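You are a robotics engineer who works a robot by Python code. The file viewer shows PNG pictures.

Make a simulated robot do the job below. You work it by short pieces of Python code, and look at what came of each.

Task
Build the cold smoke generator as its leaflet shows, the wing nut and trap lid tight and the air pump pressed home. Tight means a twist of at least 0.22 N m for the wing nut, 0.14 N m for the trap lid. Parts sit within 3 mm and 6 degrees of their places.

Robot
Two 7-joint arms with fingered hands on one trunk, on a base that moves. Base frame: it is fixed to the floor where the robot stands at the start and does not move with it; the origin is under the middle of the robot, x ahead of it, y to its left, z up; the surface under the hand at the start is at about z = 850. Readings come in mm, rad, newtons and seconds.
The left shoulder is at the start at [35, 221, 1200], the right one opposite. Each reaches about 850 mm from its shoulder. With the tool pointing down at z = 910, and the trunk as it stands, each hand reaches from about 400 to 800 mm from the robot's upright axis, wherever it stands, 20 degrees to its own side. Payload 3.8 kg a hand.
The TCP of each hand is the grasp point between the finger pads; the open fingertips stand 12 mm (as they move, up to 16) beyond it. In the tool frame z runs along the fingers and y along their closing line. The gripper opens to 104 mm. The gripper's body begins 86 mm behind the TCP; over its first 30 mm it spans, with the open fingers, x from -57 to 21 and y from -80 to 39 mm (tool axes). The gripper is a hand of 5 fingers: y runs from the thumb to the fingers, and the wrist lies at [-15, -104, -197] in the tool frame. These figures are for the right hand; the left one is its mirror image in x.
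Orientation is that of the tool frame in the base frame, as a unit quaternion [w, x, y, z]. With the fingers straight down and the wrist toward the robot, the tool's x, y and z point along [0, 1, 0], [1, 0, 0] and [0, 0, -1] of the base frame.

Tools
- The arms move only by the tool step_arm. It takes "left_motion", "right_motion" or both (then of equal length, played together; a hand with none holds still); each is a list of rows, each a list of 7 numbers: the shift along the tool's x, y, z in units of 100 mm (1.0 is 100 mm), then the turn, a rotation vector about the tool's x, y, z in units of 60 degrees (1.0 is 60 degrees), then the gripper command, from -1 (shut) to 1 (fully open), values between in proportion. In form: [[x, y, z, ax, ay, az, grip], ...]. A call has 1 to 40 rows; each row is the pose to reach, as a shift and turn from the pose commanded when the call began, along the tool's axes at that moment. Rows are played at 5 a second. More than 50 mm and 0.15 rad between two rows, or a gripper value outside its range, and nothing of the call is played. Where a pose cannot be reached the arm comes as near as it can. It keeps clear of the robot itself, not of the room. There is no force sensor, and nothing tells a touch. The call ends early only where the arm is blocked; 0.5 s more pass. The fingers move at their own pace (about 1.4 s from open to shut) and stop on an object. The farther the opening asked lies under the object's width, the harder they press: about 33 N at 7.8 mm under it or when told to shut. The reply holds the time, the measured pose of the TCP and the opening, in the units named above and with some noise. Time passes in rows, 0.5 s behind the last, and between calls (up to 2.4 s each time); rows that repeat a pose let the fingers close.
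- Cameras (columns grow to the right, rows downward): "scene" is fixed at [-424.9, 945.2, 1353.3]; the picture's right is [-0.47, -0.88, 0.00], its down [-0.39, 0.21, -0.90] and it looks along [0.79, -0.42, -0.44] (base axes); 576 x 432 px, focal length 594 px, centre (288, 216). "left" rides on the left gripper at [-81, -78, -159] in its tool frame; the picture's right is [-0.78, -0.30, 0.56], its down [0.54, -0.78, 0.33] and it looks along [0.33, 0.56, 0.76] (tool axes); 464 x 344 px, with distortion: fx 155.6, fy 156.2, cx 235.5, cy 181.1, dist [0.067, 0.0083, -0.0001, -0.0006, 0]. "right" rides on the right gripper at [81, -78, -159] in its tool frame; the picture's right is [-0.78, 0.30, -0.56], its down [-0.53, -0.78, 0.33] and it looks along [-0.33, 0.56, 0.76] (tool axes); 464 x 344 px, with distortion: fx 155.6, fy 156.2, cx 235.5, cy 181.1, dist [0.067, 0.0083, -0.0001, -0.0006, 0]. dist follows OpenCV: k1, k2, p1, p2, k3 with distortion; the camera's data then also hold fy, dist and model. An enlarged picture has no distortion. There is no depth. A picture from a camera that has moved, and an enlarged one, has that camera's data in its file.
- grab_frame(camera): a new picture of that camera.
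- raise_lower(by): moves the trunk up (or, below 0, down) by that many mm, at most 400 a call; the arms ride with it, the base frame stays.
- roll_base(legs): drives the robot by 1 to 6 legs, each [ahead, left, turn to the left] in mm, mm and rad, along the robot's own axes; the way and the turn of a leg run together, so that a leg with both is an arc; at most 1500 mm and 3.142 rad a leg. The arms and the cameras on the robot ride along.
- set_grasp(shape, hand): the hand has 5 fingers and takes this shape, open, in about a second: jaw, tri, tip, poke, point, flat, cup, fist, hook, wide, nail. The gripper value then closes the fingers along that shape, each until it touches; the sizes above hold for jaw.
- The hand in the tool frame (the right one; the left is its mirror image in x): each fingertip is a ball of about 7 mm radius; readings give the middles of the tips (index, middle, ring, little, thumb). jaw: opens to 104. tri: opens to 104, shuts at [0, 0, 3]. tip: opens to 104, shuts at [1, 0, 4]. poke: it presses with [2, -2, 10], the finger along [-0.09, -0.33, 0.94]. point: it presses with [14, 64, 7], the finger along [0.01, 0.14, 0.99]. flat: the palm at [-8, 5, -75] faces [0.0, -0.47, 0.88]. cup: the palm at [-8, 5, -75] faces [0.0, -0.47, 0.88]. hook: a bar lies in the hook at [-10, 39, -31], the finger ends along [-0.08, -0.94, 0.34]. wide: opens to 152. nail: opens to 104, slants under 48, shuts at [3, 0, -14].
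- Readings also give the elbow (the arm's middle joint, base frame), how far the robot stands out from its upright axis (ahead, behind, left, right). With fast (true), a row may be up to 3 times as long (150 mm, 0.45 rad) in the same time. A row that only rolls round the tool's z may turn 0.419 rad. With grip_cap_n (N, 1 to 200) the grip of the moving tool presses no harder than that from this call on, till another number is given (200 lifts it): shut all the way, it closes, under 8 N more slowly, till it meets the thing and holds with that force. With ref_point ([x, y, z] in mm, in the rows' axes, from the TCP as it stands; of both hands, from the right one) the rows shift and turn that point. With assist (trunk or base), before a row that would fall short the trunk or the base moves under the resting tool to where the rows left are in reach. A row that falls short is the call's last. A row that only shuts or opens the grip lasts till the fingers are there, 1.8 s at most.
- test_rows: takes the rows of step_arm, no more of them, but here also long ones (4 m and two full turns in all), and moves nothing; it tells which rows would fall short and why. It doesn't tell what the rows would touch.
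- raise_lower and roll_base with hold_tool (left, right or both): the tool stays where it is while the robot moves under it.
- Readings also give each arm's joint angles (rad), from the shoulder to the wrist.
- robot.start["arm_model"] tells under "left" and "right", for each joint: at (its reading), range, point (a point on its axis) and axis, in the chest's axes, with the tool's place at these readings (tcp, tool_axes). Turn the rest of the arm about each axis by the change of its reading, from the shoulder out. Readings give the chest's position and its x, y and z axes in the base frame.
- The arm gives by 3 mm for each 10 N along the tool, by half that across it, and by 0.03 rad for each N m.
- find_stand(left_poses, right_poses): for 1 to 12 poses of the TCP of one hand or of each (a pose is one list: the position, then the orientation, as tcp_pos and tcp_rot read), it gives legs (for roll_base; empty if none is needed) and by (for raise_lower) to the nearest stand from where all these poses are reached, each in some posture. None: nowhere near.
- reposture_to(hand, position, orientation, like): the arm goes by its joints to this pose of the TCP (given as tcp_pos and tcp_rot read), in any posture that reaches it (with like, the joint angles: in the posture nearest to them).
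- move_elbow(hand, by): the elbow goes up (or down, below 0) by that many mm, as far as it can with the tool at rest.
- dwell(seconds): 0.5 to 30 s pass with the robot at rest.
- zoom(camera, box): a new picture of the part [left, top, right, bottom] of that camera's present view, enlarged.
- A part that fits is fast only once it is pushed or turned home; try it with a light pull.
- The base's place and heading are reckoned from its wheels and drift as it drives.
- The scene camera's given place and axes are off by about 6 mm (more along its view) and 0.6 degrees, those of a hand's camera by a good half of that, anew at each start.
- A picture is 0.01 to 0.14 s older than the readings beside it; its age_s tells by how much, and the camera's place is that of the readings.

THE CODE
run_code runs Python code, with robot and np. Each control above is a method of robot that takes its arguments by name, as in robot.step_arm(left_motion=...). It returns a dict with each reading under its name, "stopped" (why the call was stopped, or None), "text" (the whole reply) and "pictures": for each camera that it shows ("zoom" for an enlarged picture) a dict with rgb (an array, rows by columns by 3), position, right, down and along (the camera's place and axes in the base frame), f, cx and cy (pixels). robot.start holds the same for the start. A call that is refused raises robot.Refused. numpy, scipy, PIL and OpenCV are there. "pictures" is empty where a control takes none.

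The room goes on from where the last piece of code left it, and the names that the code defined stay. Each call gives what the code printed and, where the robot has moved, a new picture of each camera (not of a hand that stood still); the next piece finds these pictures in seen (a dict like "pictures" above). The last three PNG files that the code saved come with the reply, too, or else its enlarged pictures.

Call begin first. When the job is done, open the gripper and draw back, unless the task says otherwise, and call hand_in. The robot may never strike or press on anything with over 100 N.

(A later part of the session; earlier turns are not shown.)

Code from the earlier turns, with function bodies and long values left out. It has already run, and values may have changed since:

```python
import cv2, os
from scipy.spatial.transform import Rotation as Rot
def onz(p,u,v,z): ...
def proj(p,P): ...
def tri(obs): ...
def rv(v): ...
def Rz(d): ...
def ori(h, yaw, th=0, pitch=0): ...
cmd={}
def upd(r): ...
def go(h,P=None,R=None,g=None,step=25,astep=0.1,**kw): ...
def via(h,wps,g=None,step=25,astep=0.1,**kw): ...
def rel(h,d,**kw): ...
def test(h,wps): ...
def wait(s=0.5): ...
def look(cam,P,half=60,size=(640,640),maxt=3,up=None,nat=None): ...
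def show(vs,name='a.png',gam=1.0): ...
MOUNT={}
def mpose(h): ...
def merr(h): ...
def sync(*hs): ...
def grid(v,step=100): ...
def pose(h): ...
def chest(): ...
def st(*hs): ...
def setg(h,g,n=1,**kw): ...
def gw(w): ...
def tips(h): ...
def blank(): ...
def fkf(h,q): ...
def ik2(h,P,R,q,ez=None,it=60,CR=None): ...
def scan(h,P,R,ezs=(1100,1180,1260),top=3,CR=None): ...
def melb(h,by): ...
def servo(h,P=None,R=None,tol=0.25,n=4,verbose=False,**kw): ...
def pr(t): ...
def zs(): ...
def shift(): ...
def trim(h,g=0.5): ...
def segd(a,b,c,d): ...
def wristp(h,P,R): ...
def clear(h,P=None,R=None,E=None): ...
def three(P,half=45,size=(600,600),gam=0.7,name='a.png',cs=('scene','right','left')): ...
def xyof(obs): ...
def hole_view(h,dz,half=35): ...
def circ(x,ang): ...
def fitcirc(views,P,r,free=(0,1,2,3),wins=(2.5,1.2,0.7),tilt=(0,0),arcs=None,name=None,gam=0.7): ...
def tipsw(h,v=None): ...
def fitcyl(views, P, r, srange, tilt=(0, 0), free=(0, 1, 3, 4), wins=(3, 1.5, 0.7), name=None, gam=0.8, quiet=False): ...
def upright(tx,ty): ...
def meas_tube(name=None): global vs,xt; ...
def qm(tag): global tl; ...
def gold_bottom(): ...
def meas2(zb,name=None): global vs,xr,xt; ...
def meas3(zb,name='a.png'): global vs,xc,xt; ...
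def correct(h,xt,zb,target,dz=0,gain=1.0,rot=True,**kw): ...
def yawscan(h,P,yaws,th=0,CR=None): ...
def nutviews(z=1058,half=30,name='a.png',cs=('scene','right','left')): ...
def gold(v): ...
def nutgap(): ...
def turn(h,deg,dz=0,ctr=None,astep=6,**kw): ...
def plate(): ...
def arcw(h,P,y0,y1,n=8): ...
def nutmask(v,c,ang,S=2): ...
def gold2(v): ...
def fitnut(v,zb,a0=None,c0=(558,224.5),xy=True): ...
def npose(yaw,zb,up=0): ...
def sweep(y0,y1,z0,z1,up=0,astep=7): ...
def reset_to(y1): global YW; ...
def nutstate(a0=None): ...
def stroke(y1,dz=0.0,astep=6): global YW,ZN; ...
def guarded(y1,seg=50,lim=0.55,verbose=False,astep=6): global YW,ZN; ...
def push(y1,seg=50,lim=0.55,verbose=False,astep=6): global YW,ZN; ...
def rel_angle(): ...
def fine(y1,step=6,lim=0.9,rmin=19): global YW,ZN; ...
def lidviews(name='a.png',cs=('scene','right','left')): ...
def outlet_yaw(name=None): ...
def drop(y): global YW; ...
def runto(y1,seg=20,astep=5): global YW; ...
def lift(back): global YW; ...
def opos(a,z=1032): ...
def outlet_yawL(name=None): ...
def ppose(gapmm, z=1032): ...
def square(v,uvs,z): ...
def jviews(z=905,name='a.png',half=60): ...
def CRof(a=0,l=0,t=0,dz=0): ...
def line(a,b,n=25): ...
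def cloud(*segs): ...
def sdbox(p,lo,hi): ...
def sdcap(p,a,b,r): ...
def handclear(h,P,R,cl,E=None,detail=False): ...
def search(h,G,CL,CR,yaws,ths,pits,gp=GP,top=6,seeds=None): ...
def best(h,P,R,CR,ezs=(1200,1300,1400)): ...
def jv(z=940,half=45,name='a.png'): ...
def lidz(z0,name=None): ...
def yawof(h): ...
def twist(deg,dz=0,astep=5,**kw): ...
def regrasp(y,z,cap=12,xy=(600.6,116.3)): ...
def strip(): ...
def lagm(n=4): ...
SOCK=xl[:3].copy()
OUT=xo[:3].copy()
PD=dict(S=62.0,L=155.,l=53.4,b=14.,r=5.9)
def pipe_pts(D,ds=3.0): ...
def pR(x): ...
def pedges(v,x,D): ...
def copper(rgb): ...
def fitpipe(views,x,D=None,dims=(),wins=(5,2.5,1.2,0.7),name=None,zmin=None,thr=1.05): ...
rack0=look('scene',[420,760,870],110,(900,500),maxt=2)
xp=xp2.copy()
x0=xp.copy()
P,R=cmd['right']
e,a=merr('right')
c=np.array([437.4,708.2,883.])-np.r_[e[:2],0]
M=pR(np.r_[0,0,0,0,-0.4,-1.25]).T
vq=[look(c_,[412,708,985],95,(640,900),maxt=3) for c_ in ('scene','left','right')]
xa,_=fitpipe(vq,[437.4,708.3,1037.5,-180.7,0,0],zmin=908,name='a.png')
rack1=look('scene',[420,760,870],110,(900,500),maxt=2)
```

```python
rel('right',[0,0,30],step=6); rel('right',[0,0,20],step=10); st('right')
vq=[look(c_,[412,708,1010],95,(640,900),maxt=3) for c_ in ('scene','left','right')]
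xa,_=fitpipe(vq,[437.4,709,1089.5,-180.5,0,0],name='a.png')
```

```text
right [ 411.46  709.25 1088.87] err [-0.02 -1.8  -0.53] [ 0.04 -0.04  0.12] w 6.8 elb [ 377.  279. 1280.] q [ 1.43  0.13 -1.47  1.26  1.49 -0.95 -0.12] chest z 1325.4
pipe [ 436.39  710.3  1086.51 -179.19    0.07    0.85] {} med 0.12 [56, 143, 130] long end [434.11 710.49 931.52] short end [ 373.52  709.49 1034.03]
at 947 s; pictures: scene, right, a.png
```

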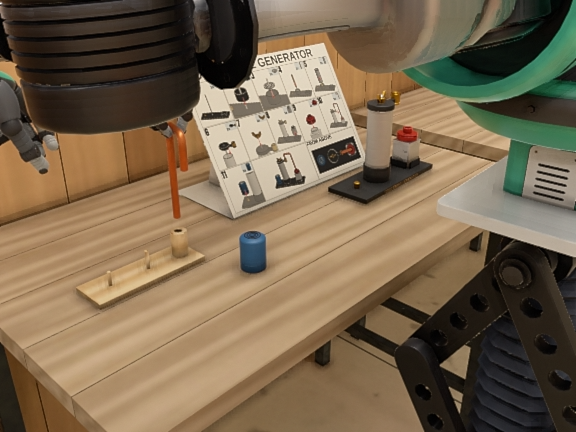

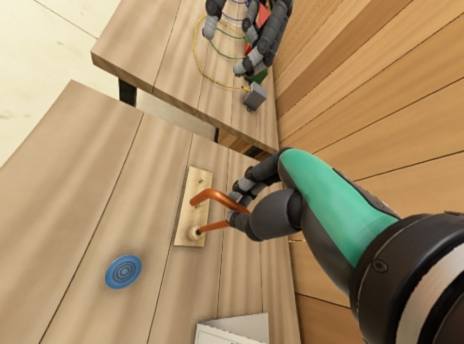

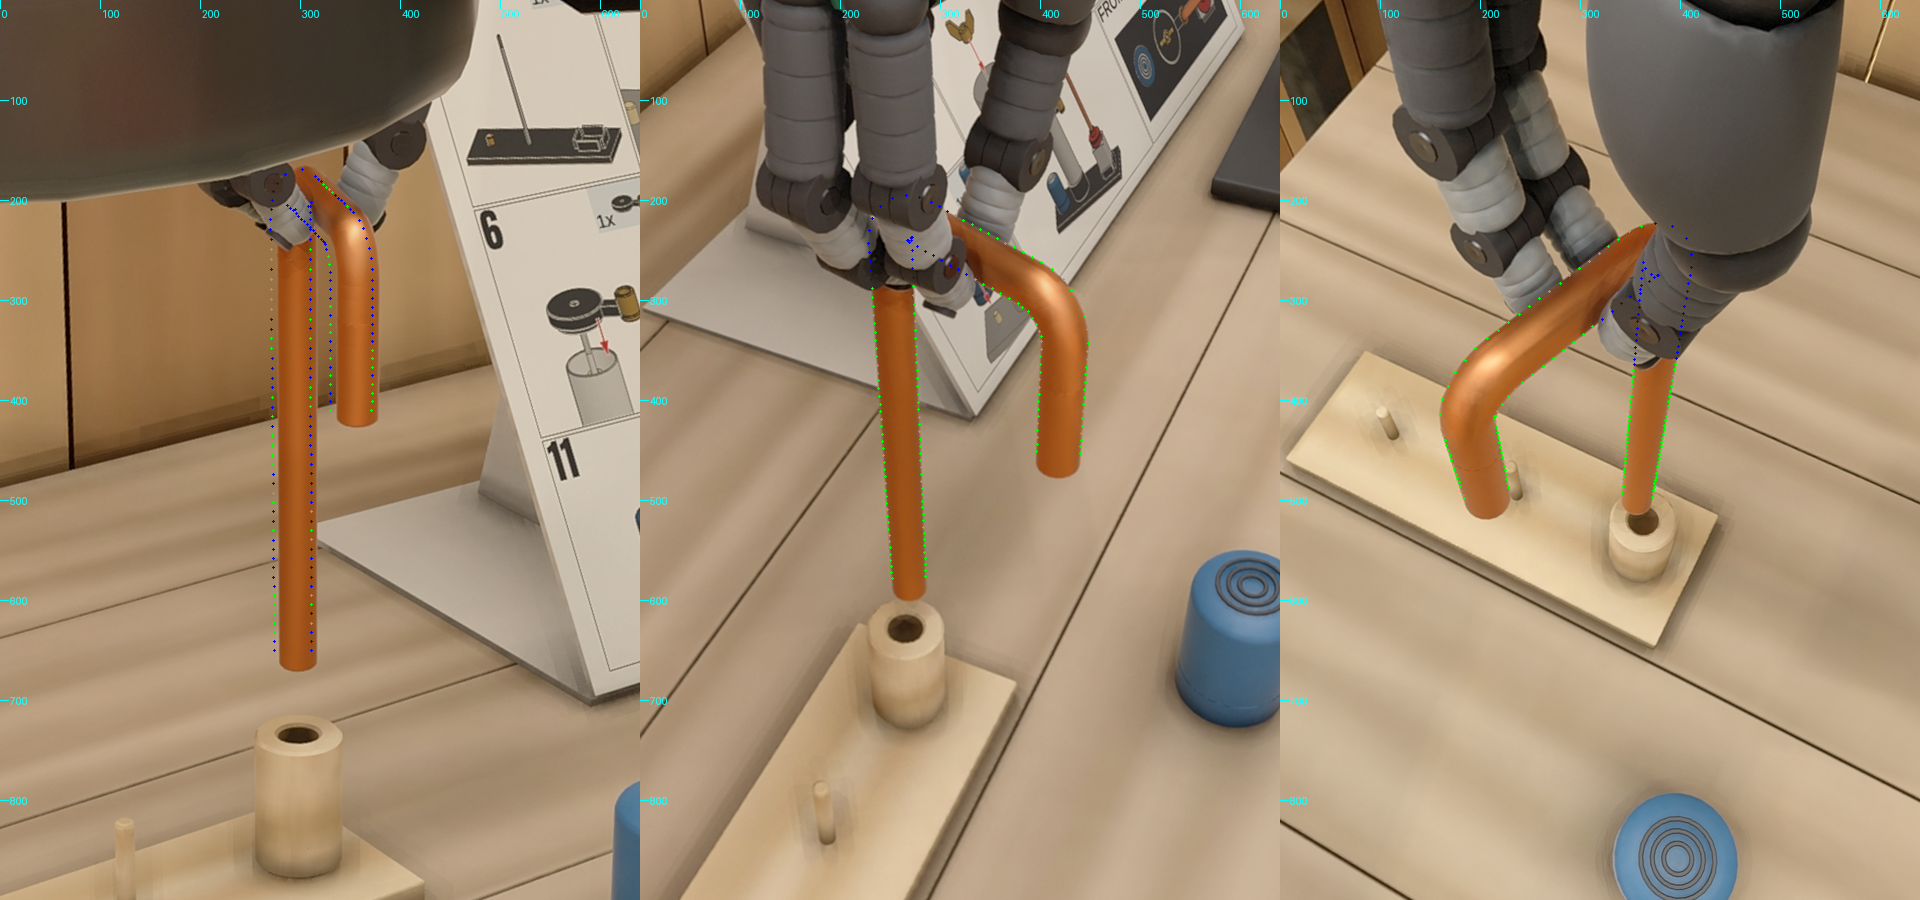

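```python
print(tri([(vq[0],297.5,664),(vq[1],269.5,591),(vq[2],357,500)]), tri([(vq[0],357.5,420),(vq[1],418.5,467),(vq[2],208,498)]))
Rp=cmd['right'][1]; dy=111.1-(360+xa[3]); print(dy)
Rt=Rz(dy)@Rp
wps=[(np.array([411,690,1125.]),Rp),(np.array([420,450,1125.]),Rz(dy*0.3)@Rp),(np.array([450,200,1125.]),Rz(dy*0.7)@Rp),(np.array([520,110,1125.]),Rt)]
print(test('right',wps+[(np.array([592,138,1125.]),Rt),(np.array([592,138,1075.]),Rt)]))
via('right',wps,step=16,astep=0.06); st('right')
```

```text
(array([433.65, 710.4 , 929.35]), [1.3, 1.35, 0.53]) (array([ 373.1 ,  709.15, 1033.38]), [1.45, 1.32, 0.65])
-69.70613536592612
every row is in reach
right fingertips at the last pose, as now bent (base frame): [[598.0, 150.0, 1073.0], [604.0, 134.0, 1072.0], [597.0, 112.0, 1142.0], [601.0, 101.0, 1147.0], [580.0, 134.0, 1073.0]]
right [ 518.41  110.09 1126.11] err [-1.59  0.09  1.11] [0.17 0.18 0.29] w 4.4 elb [ 142. -109. 1339.] q [ 1.42  1.92 -1.45  2.15  1.44 -0.88  0.3 ] chest z 1325.3
at 956 s; pictures: scene, right
```

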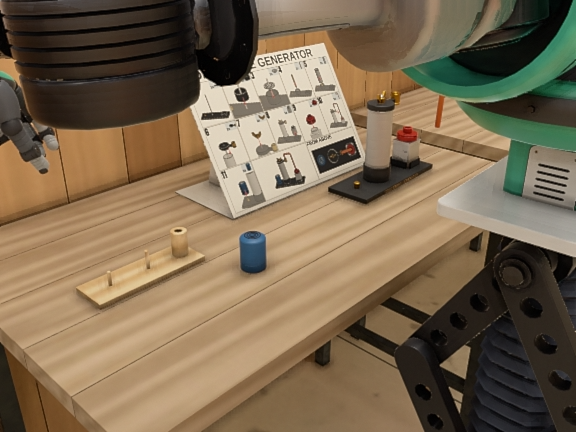

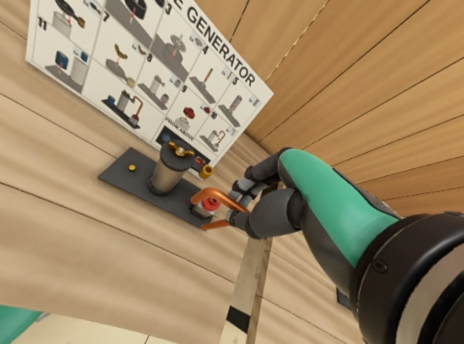

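```python
print(tips('right')[[0,1,4]])
P,R=mpose('right')
v1=look('right',P,35,(700,700),maxt=2); v2=look('right',P+[0,0,-50],80,(700,700),maxt=2); v3=look('scene',P+[0,0,-90],80,(560,700),maxt=2)
show([v1,v2,v3],'a.png',.7)
x0=np.r_[P+Rz(111.1)@[-25,0,-2],111.1,0,0]
xa,_=fitpipe([v2,v3],x0,name='b.png')
```

```text
[[  9.3  11.2   4. ]
 [ -8.6   9.5   4.2]
 [  1.1 -12.1   4.3]]
pipe [ 526.84   87.5  1124.67  109.25    1.26   -1.48] {} med 0.09 [104, 44] long end [530.83  90.91 969.76] short end [ 507.73  147.3  1072.06]
at 956 s; pictures: a.png, b.png
```

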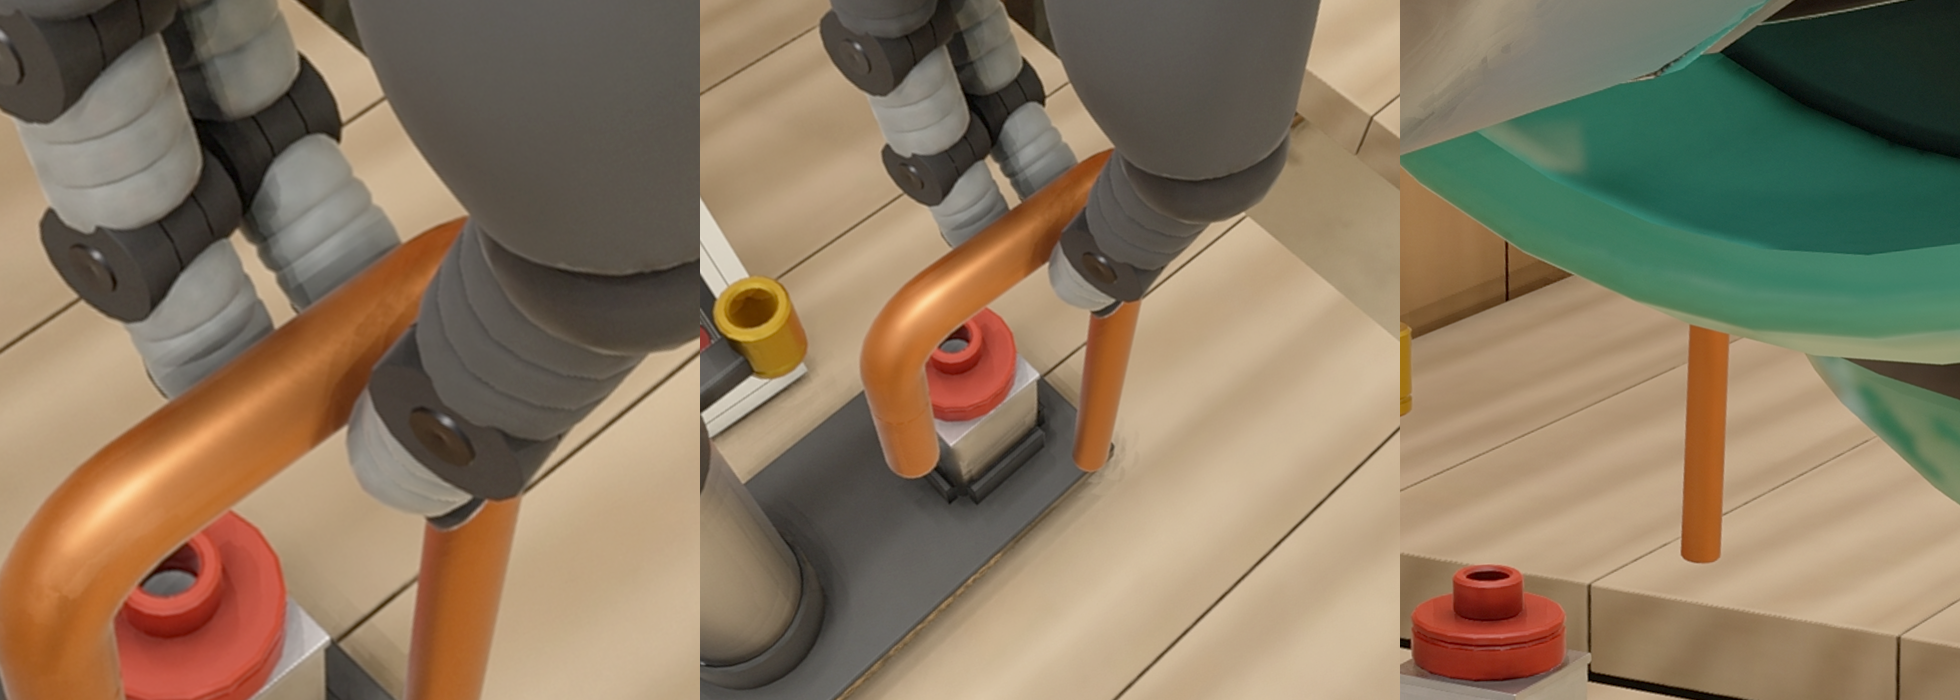

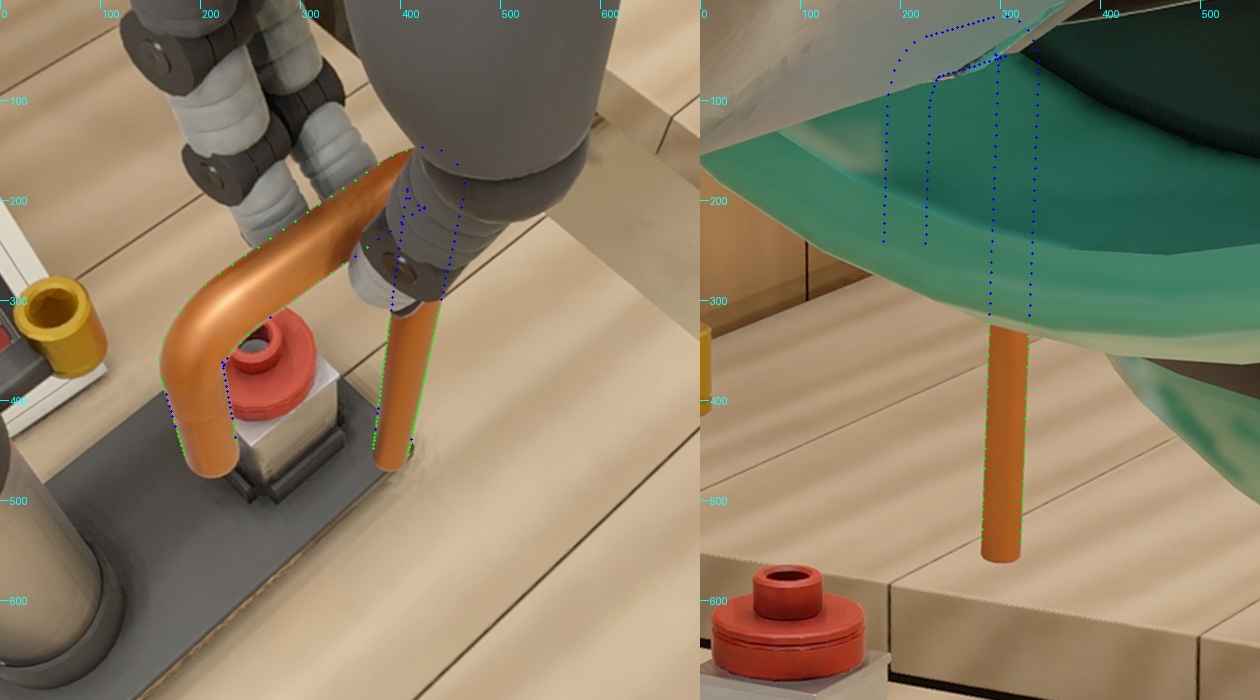

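```python
upd(robot.raise_lower(by=50)); wait(0.6); sync(); st()
CR=chest()
for P_,y,th,pt in (([430,190,910],-10,0,20),([420,200,950],-20,0,20),([400,220,950],-30,0,25),([400,250,950],-30,0,25),([380,200,980],-30,0,25),([400,260,1000],-40,-20,25)):
    R_=ori('left',y,th,pt); b=best('left',np.array(P_,float),R_,CR,ezs=(1200,1300)); cam=np.array(P_)+R_@MOUNT['left'][0]
    print(P_,y,th,pt,'cam',cam.round(),None if b is None else (round(float(b[0]),2),b[1],b[2].round()))
```

```text
left [ 289.61  901.37 1168.36] err [0. 0. 0.] [0. 0. 0.] w 42.6 elb [ -95.  877. 1323.] q [ 0.72  1.33 -0.65  1.46  2.05 -1.26 -0.45] chest z 1374.5
right [ 519.51  109.8  1175.5 ] err [0. 0. 0.] [0. 0. 0.] w 6.6 elb [ 146.  -97. 1446.] q [ 0.87  1.98 -1.04  2.14  1.56 -0.7   0.31] chest z 1374.5
[430, 190, 910] -10 0 20 cam [ 290.  132. 1033.] None
[420, 200, 950] -20 0 20 cam [ 272.  168. 1073.] (0.12, array([ 0.91, -0.28, -1.88,  1.25, -0.06, -0.94,  1.48]), array([ 173.,  569., 1200.]))
[400, 220, 950] -30 0 25 cam [ 240.  219. 1061.] (0.29, array([ 0.95, -0.11, -1.93,  1.44, -0.21, -0.81,  1.54]), array([ 172.,  620., 1200.]))
[400, 250, 950] -30 0 25 cam [ 240.  249. 1061.] (0.39, array([ 0.96, -0.02, -1.92,  1.52, -0.23, -0.79,  1.53]), array([ 167.,  648., 1200.]))
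[380, 200, 980] -30 0 25 cam [ 220.  199. 1091.] (0.27, array([ 0.95, -0.13, -1.89,  1.53, -0.17, -0.91,  1.46]), array([ 173.,  614., 1200.]))
[400, 260, 1000] -40 -20 25 cam [ 223.  239. 1077.] (0.38, array([ 0.96, -0.02, -1.85,  1.66, -0.23, -1.03,  1.15]), array([ 167.,  647., 1200.]))
at 958 s; pictures: scene, right, left
```

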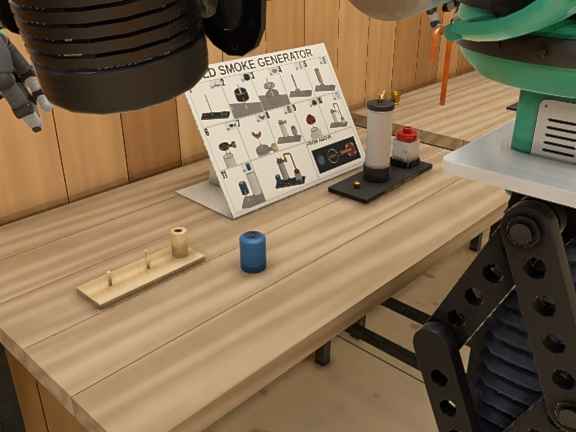

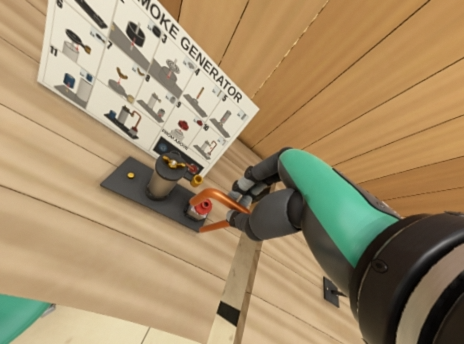

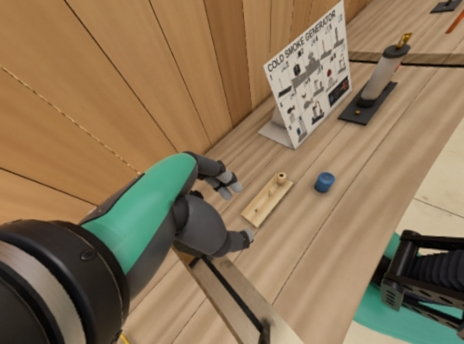

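```python
PD.update(L=157.0)
P,R=cmd['right']; c0=np.r_[xa[:2]+(P[:2]-[518.4,110.1]),P[2]-1.4]   # corner now
M=Rz(111.1-109.25)@pR(np.r_[0,0,0,0,1.26,-1.48]).T
ct=np.array([601.0,114.8,1128.])
via('right',[(c0+M@(P-c0)+[20,8,-40],M@R),(ct+M@(P-c0),M@R)],step=12); st('right')
def pv(name='a.png',x0=None):
    global xa
    vs=[look('scene',[590,143,1035],75,(640,940),maxt=3),look('right',[590,143,1045],70,(800,940),maxt=3)]
    xa,_=fitpipe(vs,xa if x0 is None else x0,name=name); return vs
vs=pv(x0=np.r_[ct,111.1,0,0])
```

```text
right [ 593.3   137.77 1129.46] err [1.43 0.62 0.34] [-0.16 -0.07 -0.38] w 6.7 elb [ 231.  -87. 1380.] q [ 0.81  1.62 -0.96  1.86  1.39 -0.82  0.31] chest z 1374.5
pipe [ 602.19  113.37 1125.99  112.77    4.78    8.75] {} med 0.23 [123, 69] long end [578.33 126.4  971.37] short end [ 570.68  174.71 1081.81]
at 960 s; pictures: scene, right, a.png
```

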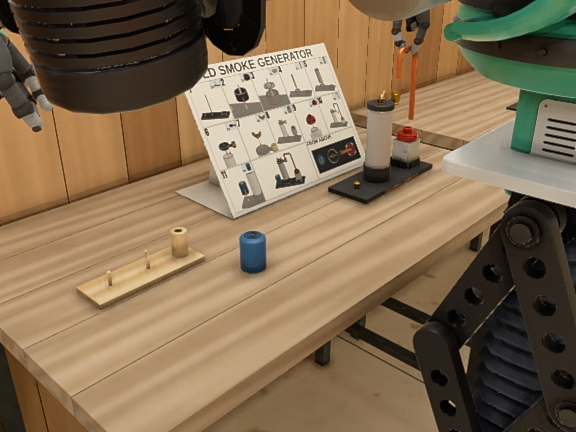

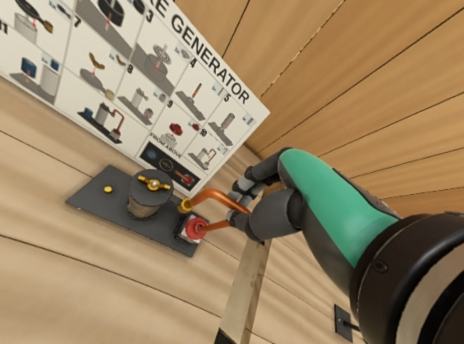

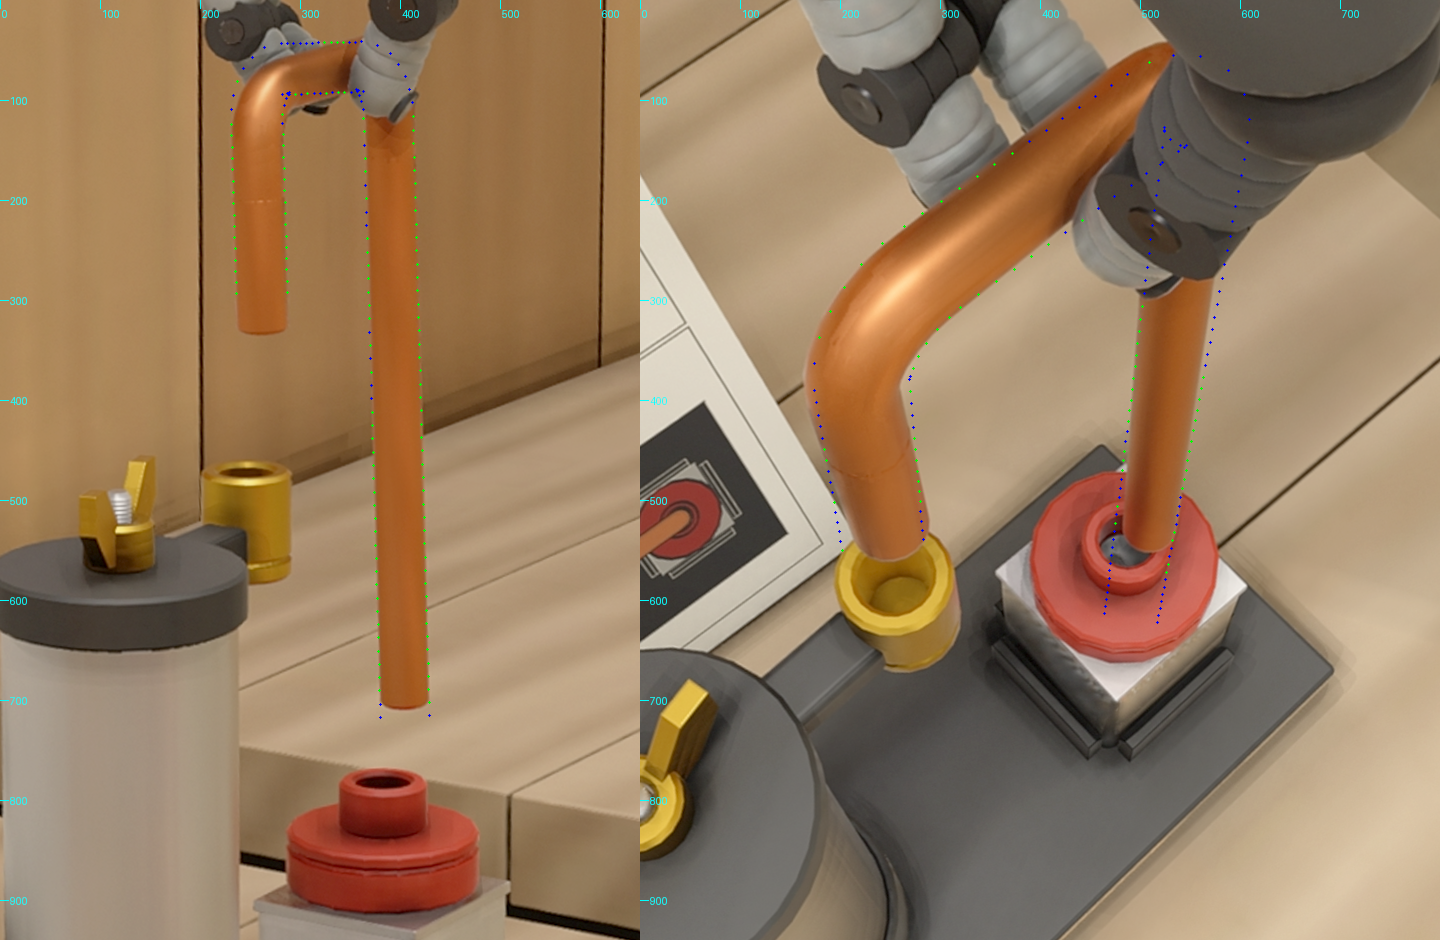

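```python
def pedges(v,x,D):
    P,T=pipe_pts(D); R=pR(x); P=x[:3]+P@R.T; T=T@R.T; d=P-v['position']; d/=np.linalg.norm(d,axis=1)[:,None]
    n=np.cross(T,d); s=np.linalg.norm(n,axis=1); n/=s[:,None]
    E=[P+D['r']*n,P-D['r']*n]; C=[P,P]; S=[s,s]
    for e in ([0,0,-D['L']],[D['S'],0,-D['l']]):
        c=x[:3]+R@np.array(e,float); a=v['position']-c; a-=R[:,2]*(a@R[:,2]); a/=np.linalg.norm(a); b=np.cross(R[:,2],a)
        an=np.radians(np.linspace(-50,50,25)); q=c+D['r']*(np.outer(np.cos(an),a)+np.outer(np.sin(an),b))
        E.append(q); C.append(q+R[:,2]*2+(c-q)*0.4); S.append(np.ones(25))
    return np.vstack(E),np.vstack(C),np.concatenate(S)
print(tri([(vs[0],404,702),(vs[1],509,529)]), tri([(vs[0],262,328),(vs[1],246,521)]))
x0=np.array([602.3,115.3,1127.5,111,-1.3,0.2]); 
xa,D=fitpipe(vs,x0,wins=(3,1.5,0.9,0.6),name='a.png',thr=0.95); xa2,D=fitpipe(vs,xa,dims=('L','l','r'),wins=(1.5,0.9,0.6),thr=0.95)
xs=fitcirc(vs,[601,114.8,950],6.6,wins=(1.5,0.8,0.5),arcs=[(0,180),(0,50)]); xo=fitcirc(vs,[579,172,1041],6.3,wins=(1.5,0.8,0.5),arcs=[(0,180),(0,100)],name='b.png')
```

```text
(array([596.82, 113.1 , 971.49]), [0.93, 0.93]) (array([ 577.26,  171.48, 1075.55]), [1.37, 1.37])
pipe [ 603.92  115.6  1128.01  113.15   -0.85    2.5 ] {} med 0.18 [96, 140] long end [597.07 113.28 971.18] short end [ 577.18  171.91 1074.89]
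pipe [ 603.57  115.31 1128.24  112.71   -0.7     2.2 ] {'L': 157.47, 'l': 53.79, 'r': 5.89} med 0.12 [94, 142] long end [597.53 113.39 970.9 ] short end [ 577.54  171.94 1074.72]
circle [601.3  114.8  950.32   5.92] tilt [0. 0.] med res 0.14 93
circle [ 577.27  173.33 1041.56    5.96] tilt [0. 0.] med res 0.15 93
at 960 s; pictures: a.png, b.png
```

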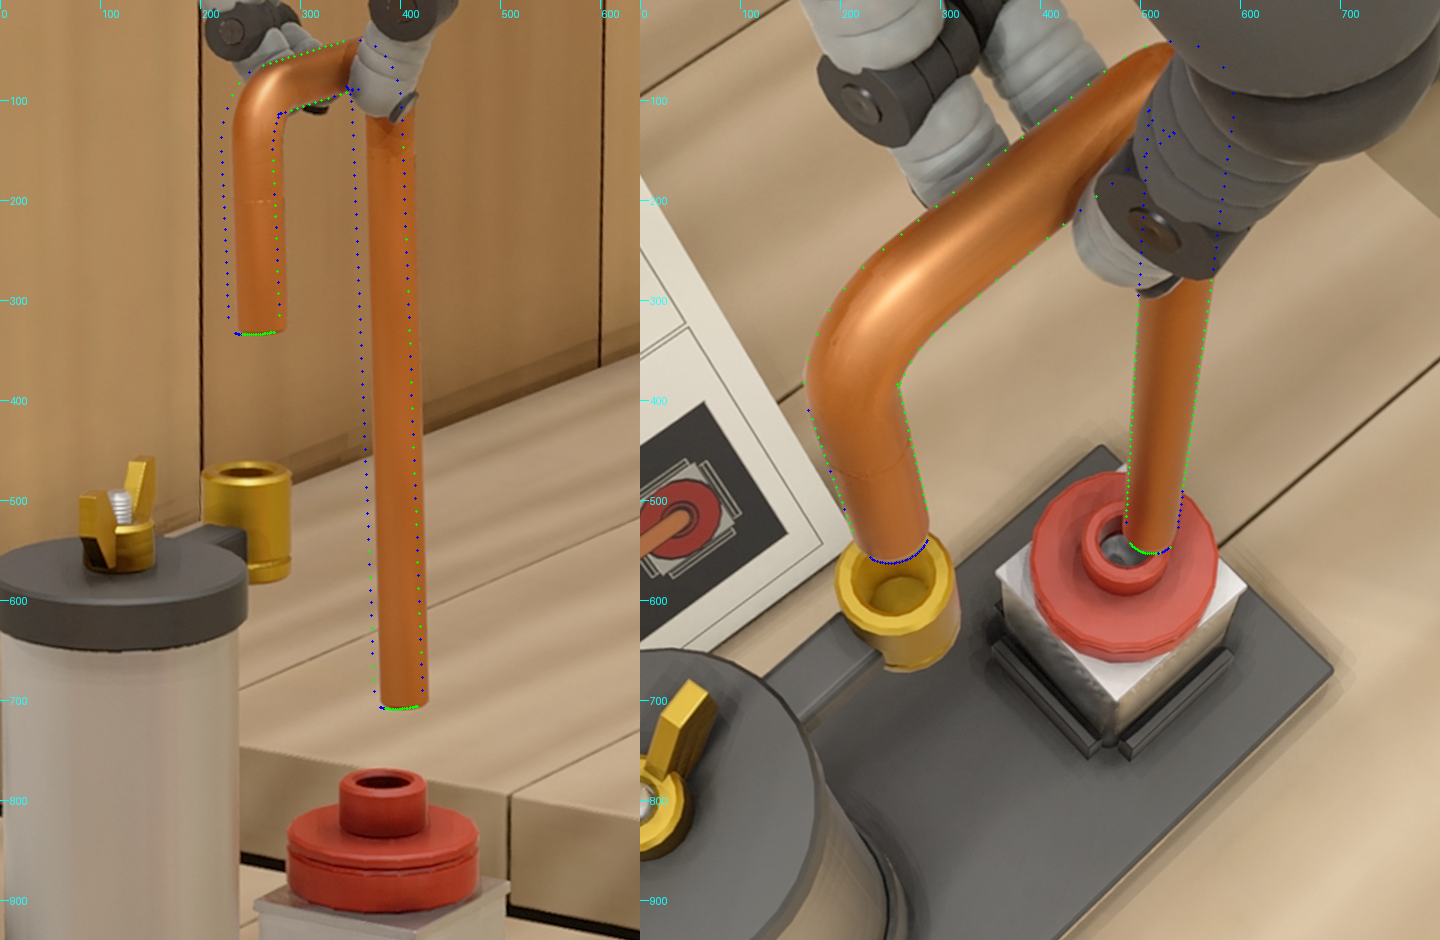

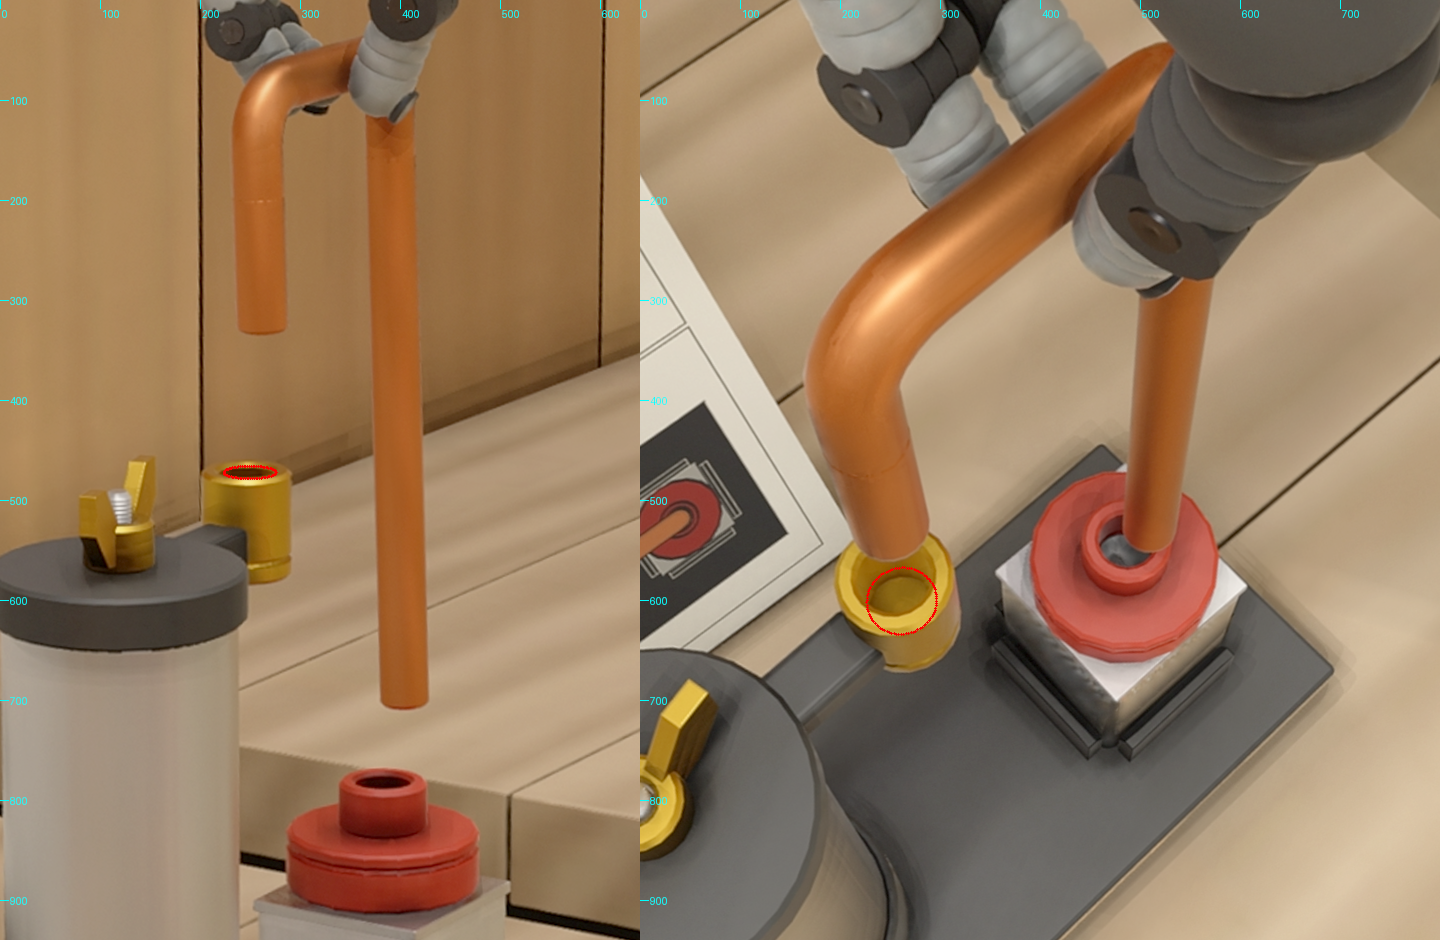

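```python
v=vs[1]
a0=onz(v,254.5,577,1041.5); b0=onz(v,483,544,951); print(a0,b0,OUT,SOCK)
vz=[look('right',a0,22,(600,600),maxt=1),look('right',b0,30,(600,600),maxt=1)]
fa=fitcirc(vz[:1],np.r_[a0[:2],1040.8],6.3,free=(0,1),wins=(1.0,0.6,0.4),arcs=[(0,110)],name='b.png')
fb=fitcirc(vz[1:],np.r_[b0[:2],950.1],6.6,free=(0,1),wins=(1.0,0.6,0.4),name='c.png')
vzs=[look('scene',OUT,22,(600,600),maxt=1),look('scene',SOCK,22,(600,600),maxt=1)]
show([grid(v_) for v_ in vzs],'a.png',.7)
```

```text
[ 581.82  173.09 1041.5 ] [603.   116.68 951.  ] [ 578.96  171.9  1040.83] [601.02 114.84 950.04]
circle [ 581.32  172.92 1040.8     6.3 ] tilt [0. 0.] med res 0.10 33
circle [603.43 116.07 950.1    6.6 ] tilt [0. 0.] med res 0.09 53
at 960 s; pictures: b.png, c.png, a.png
```

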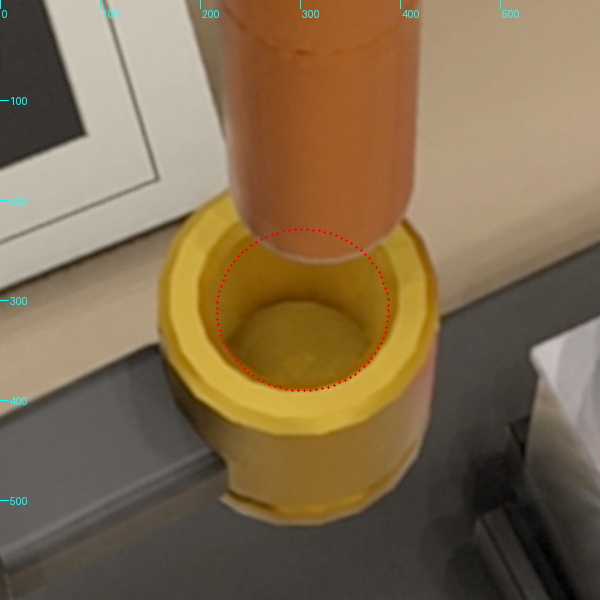

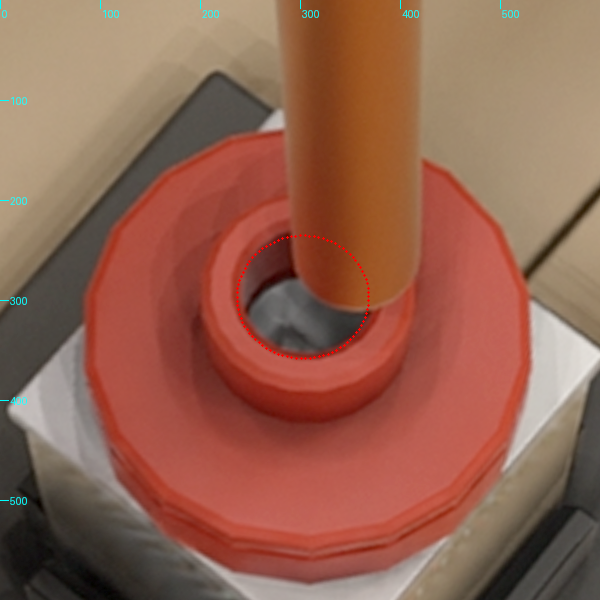

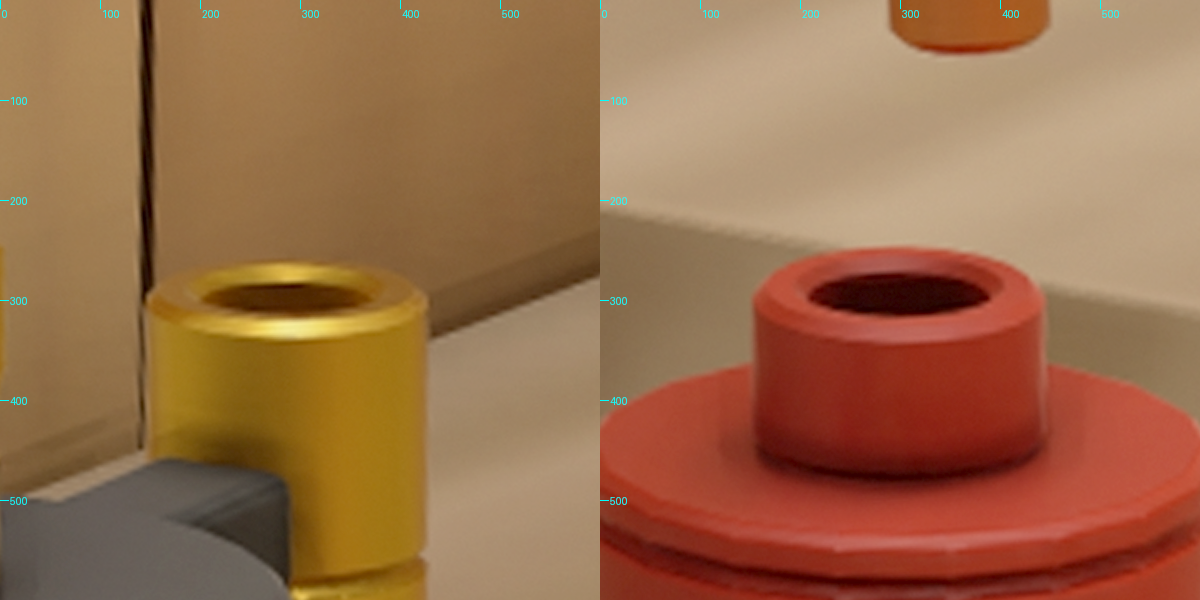

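```python
import io,contextlib
OUT=np.array([579.5,172.7,1040.8]); SOCK=np.array([601.0,114.85,950.1]); PD.update(L=157.2,l=53.6,r=5.85)
def quiet(f,*a,**k):
    with contextlib.redirect_stdout(io.StringIO()): return f(*a,**k)
coff=np.array([2.2,0.9,0])
def anchors(name=None):
    va=look('right',OUT+coff,22,(600,600),maxt=1); vb=look('right',SOCK+coff-[0,0,10],32,(600,600),maxt=1)
    fa=quiet(fitcirc,[va],np.r_[(OUT+coff)[:2],1041.7],9.0,free=(0,1),wins=(2,1.0,0.5),arcs=[(0,110)],name=name and 'b.png')
    fb=quiet(fitcirc,[vb],np.r_[(SOCK+coff)[:2],938.6],22.9,free=(0,1),wins=(2,1.0,0.5),arcs=[(60,180)],name=name and 'c.png')
    return fa[:2]-OUT[:2],fb[:2]-SOCK[:2]
print(anchors('x'))
def shifted(v,d): 
    v=dict(v); v['position']=v['position']-d; return v
v2=[vs[0],shifted(vs[1],coff)]
xa,_=fitpipe(v2,[601.6,114.7,1128,112,-0.9,2.0],wins=(3,1.5,0.9,0.6),name='a.png',thr=0.95)
```

```text
(array([2.74, 2.24]), array([3.06, 0.65]))
pipe [ 601.14  114.29 1128.51  112.59   -0.55    2.12] {} med 0.12 [191, 143] long end [595.32 112.78 971.43] short end [ 575.31  171.12 1075.28]
at 960 s; pictures: b.png, c.png, a.png
```

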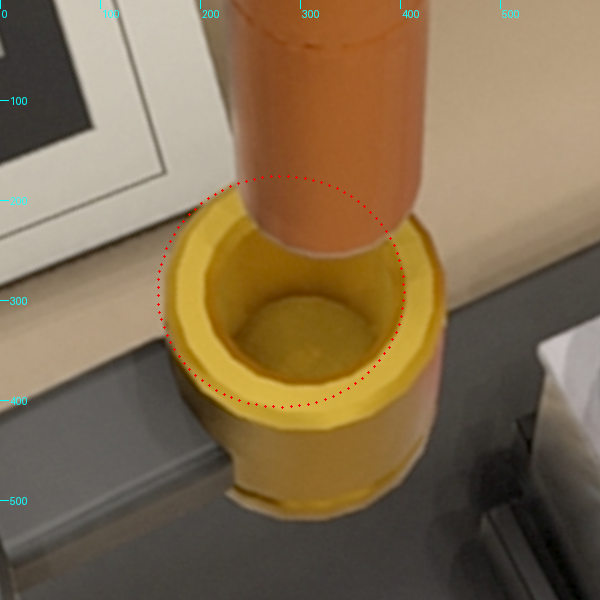

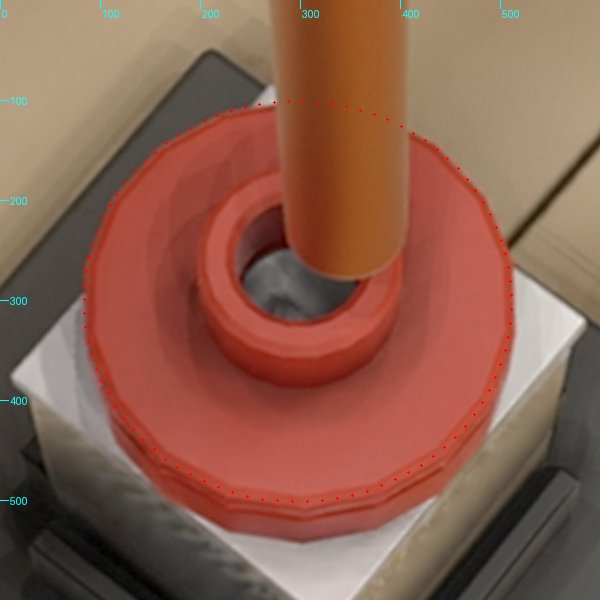

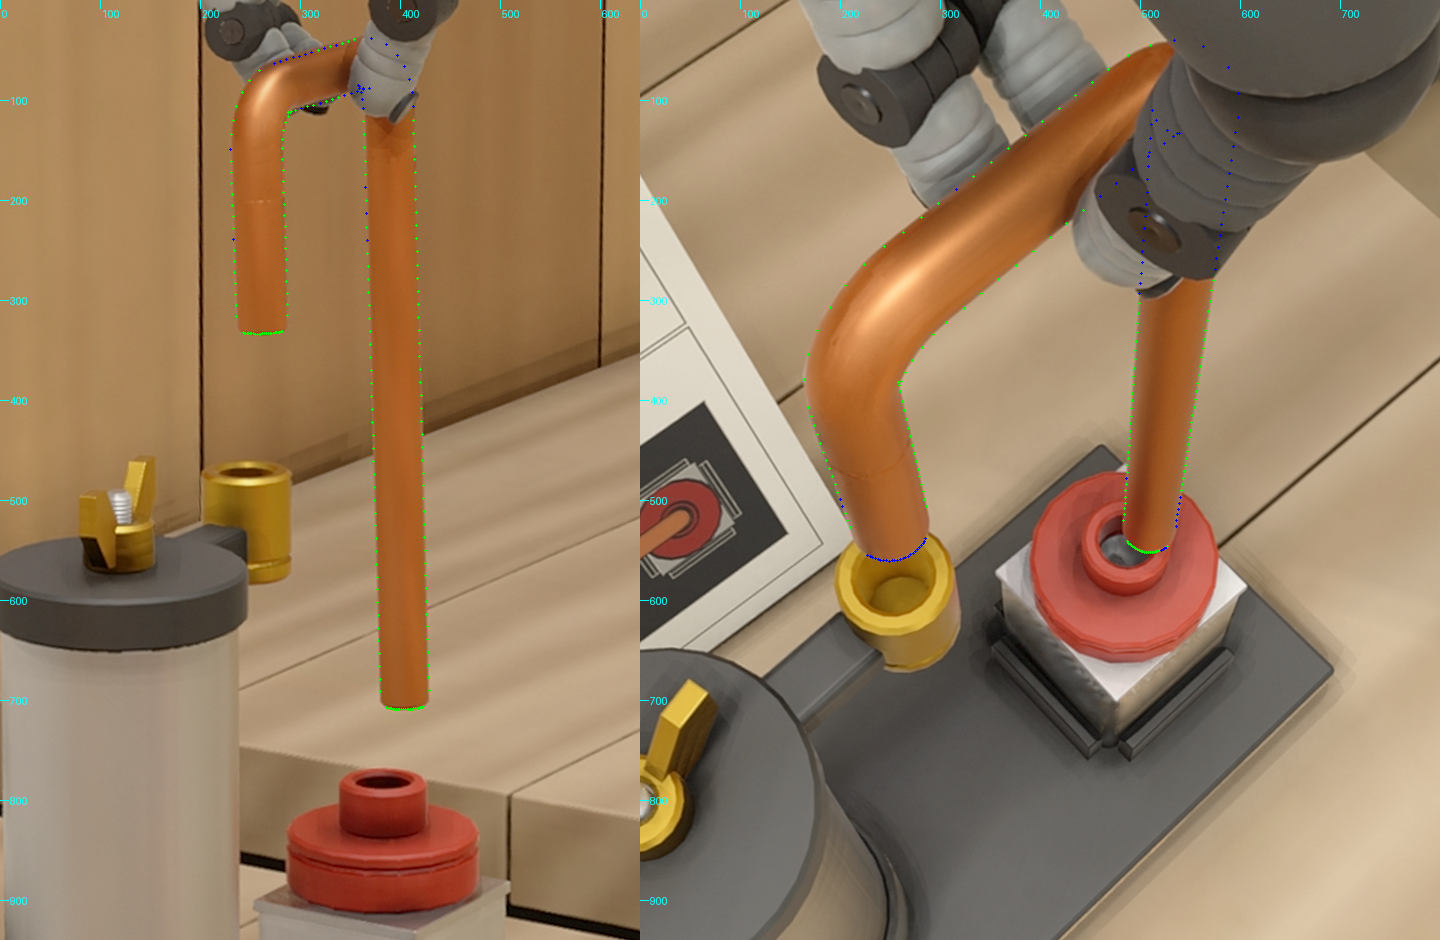

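```python
def fixpipe(xa,zc,yaw=110.4,cxy=None,gain=1.0,**kw):
    P,R=cmd['right']; M=Rz(yaw)@pR(xa).T
    M=rv(gain*Rot.from_matrix(M).as_rotvec())
    cxy=np.array([601.1,114.65]) if cxy is None else cxy
    c=xa[:3]; ct=np.r_[cxy,zc]
    go('right',ct+M@(P-c),M@R,**kw)
fixpipe(xa,1111.5,step=6); st('right')
def outanchor(va):
    g=np.arange(-16,16,.1); X,Y=np.meshgrid(g,g); c=(OUT+coff); pts=np.c_[X.ravel()+c[0],Y.ravel()+c[1],np.full(X.size,1041.7)]
    uv=proj(va,pts).reshape(len(g),len(g),2).astype(np.float32)-.5; im=cv2.remap(va['rgb'],uv[...,0],uv[...,1],cv2.INTER_LINEAR).astype(np.float32)
    sc=np.clip(im[...,1]-im[...,2]-45,0,None).astype(np.float32)
    h=np.arange(-11,11.01,.1); r=np.hypot(*np.meshgrid(h,h)); T=(((r>7.3)&(r<9.1))*1.0-((r>9.1)&(r<10.4))*0.6-((r>6.2)&(r<7.3))*0.8).astype(np.float32)
    m=cv2.matchTemplate(sc,T,cv2.TM_CCORR); j,i=np.unravel_index(m.argmax(),m.shape); return np.array([g[i]+11+coff[0],g[j]+11+coff[1]])
def align(x0,name='a.png'):
    global xa,coff,vs
    va=look('right',OUT+coff,22,(480,480),maxt=1); vb=look('right',SOCK+coff-[0,0,8],30,(480,480),maxt=1)
    oa=outanchor(va); ob=quiet(fitcirc,[vb],np.r_[(SOCK+coff)[:2],938.6],22.9,free=(0,1),wins=(2,1.0,0.5),arcs=[(60,180)])[:2]-SOCK[:2]-[0.7,-0.6]
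    coff=np.r_[(oa+ob)/2,0]; print('cam offsets',oa,ob)
    vs=[look('scene',[590,143,1025],72,(640,940),maxt=3),shifted(look('right',[590,143,1040],70,(800,940),maxt=3),coff)]
    xa,_=fitpipe(vs,x0,wins=(3,1.5,0.9,0.6),name='b.png',thr=0.95); R=pR(xa)
    print('long-sock',xa[:3]+R@[0,0,-PD['L']]-SOCK,'short-out',xa[:3]+R@[PD['S'],0,-PD['l']]-OUT)
    sa=look('scene',OUT+[0,0,3],22,(480,480),maxt=1); sb=look('scene',SOCK+[0,0,3],22,(480,480),maxt=1)
    show([grid(sa),grid(va),grid(sb),grid(vb)],name,.7)
align(np.array([601.1,114.65,1111.5,110.4,0,0]))
```

```text
right [ 593.98  136.43 1113.31] err [ 1.28 -1.4   1.33] [-0.15  0.1  -0.21] w 7.3 elb [ 226.  -87. 1380.] q [ 0.78  1.63 -0.99  1.88  1.3  -0.74  0.41] chest z 1374.5
cam offsets [1.1 0.5] [0.77 1.38]
pipe [ 601.92  112.56 1112.71  110.31   -0.65   -0.8 ] {} med 0.13 [189, 151] long end [604.11 110.78 955.53] short end [ 581.11  170.18 1058.16]
long-sock [ 3.11 -4.07  5.43] short-out [ 1.61 -2.52 17.36]
at 962 s; pictures: scene, right, b.png, a.png
```

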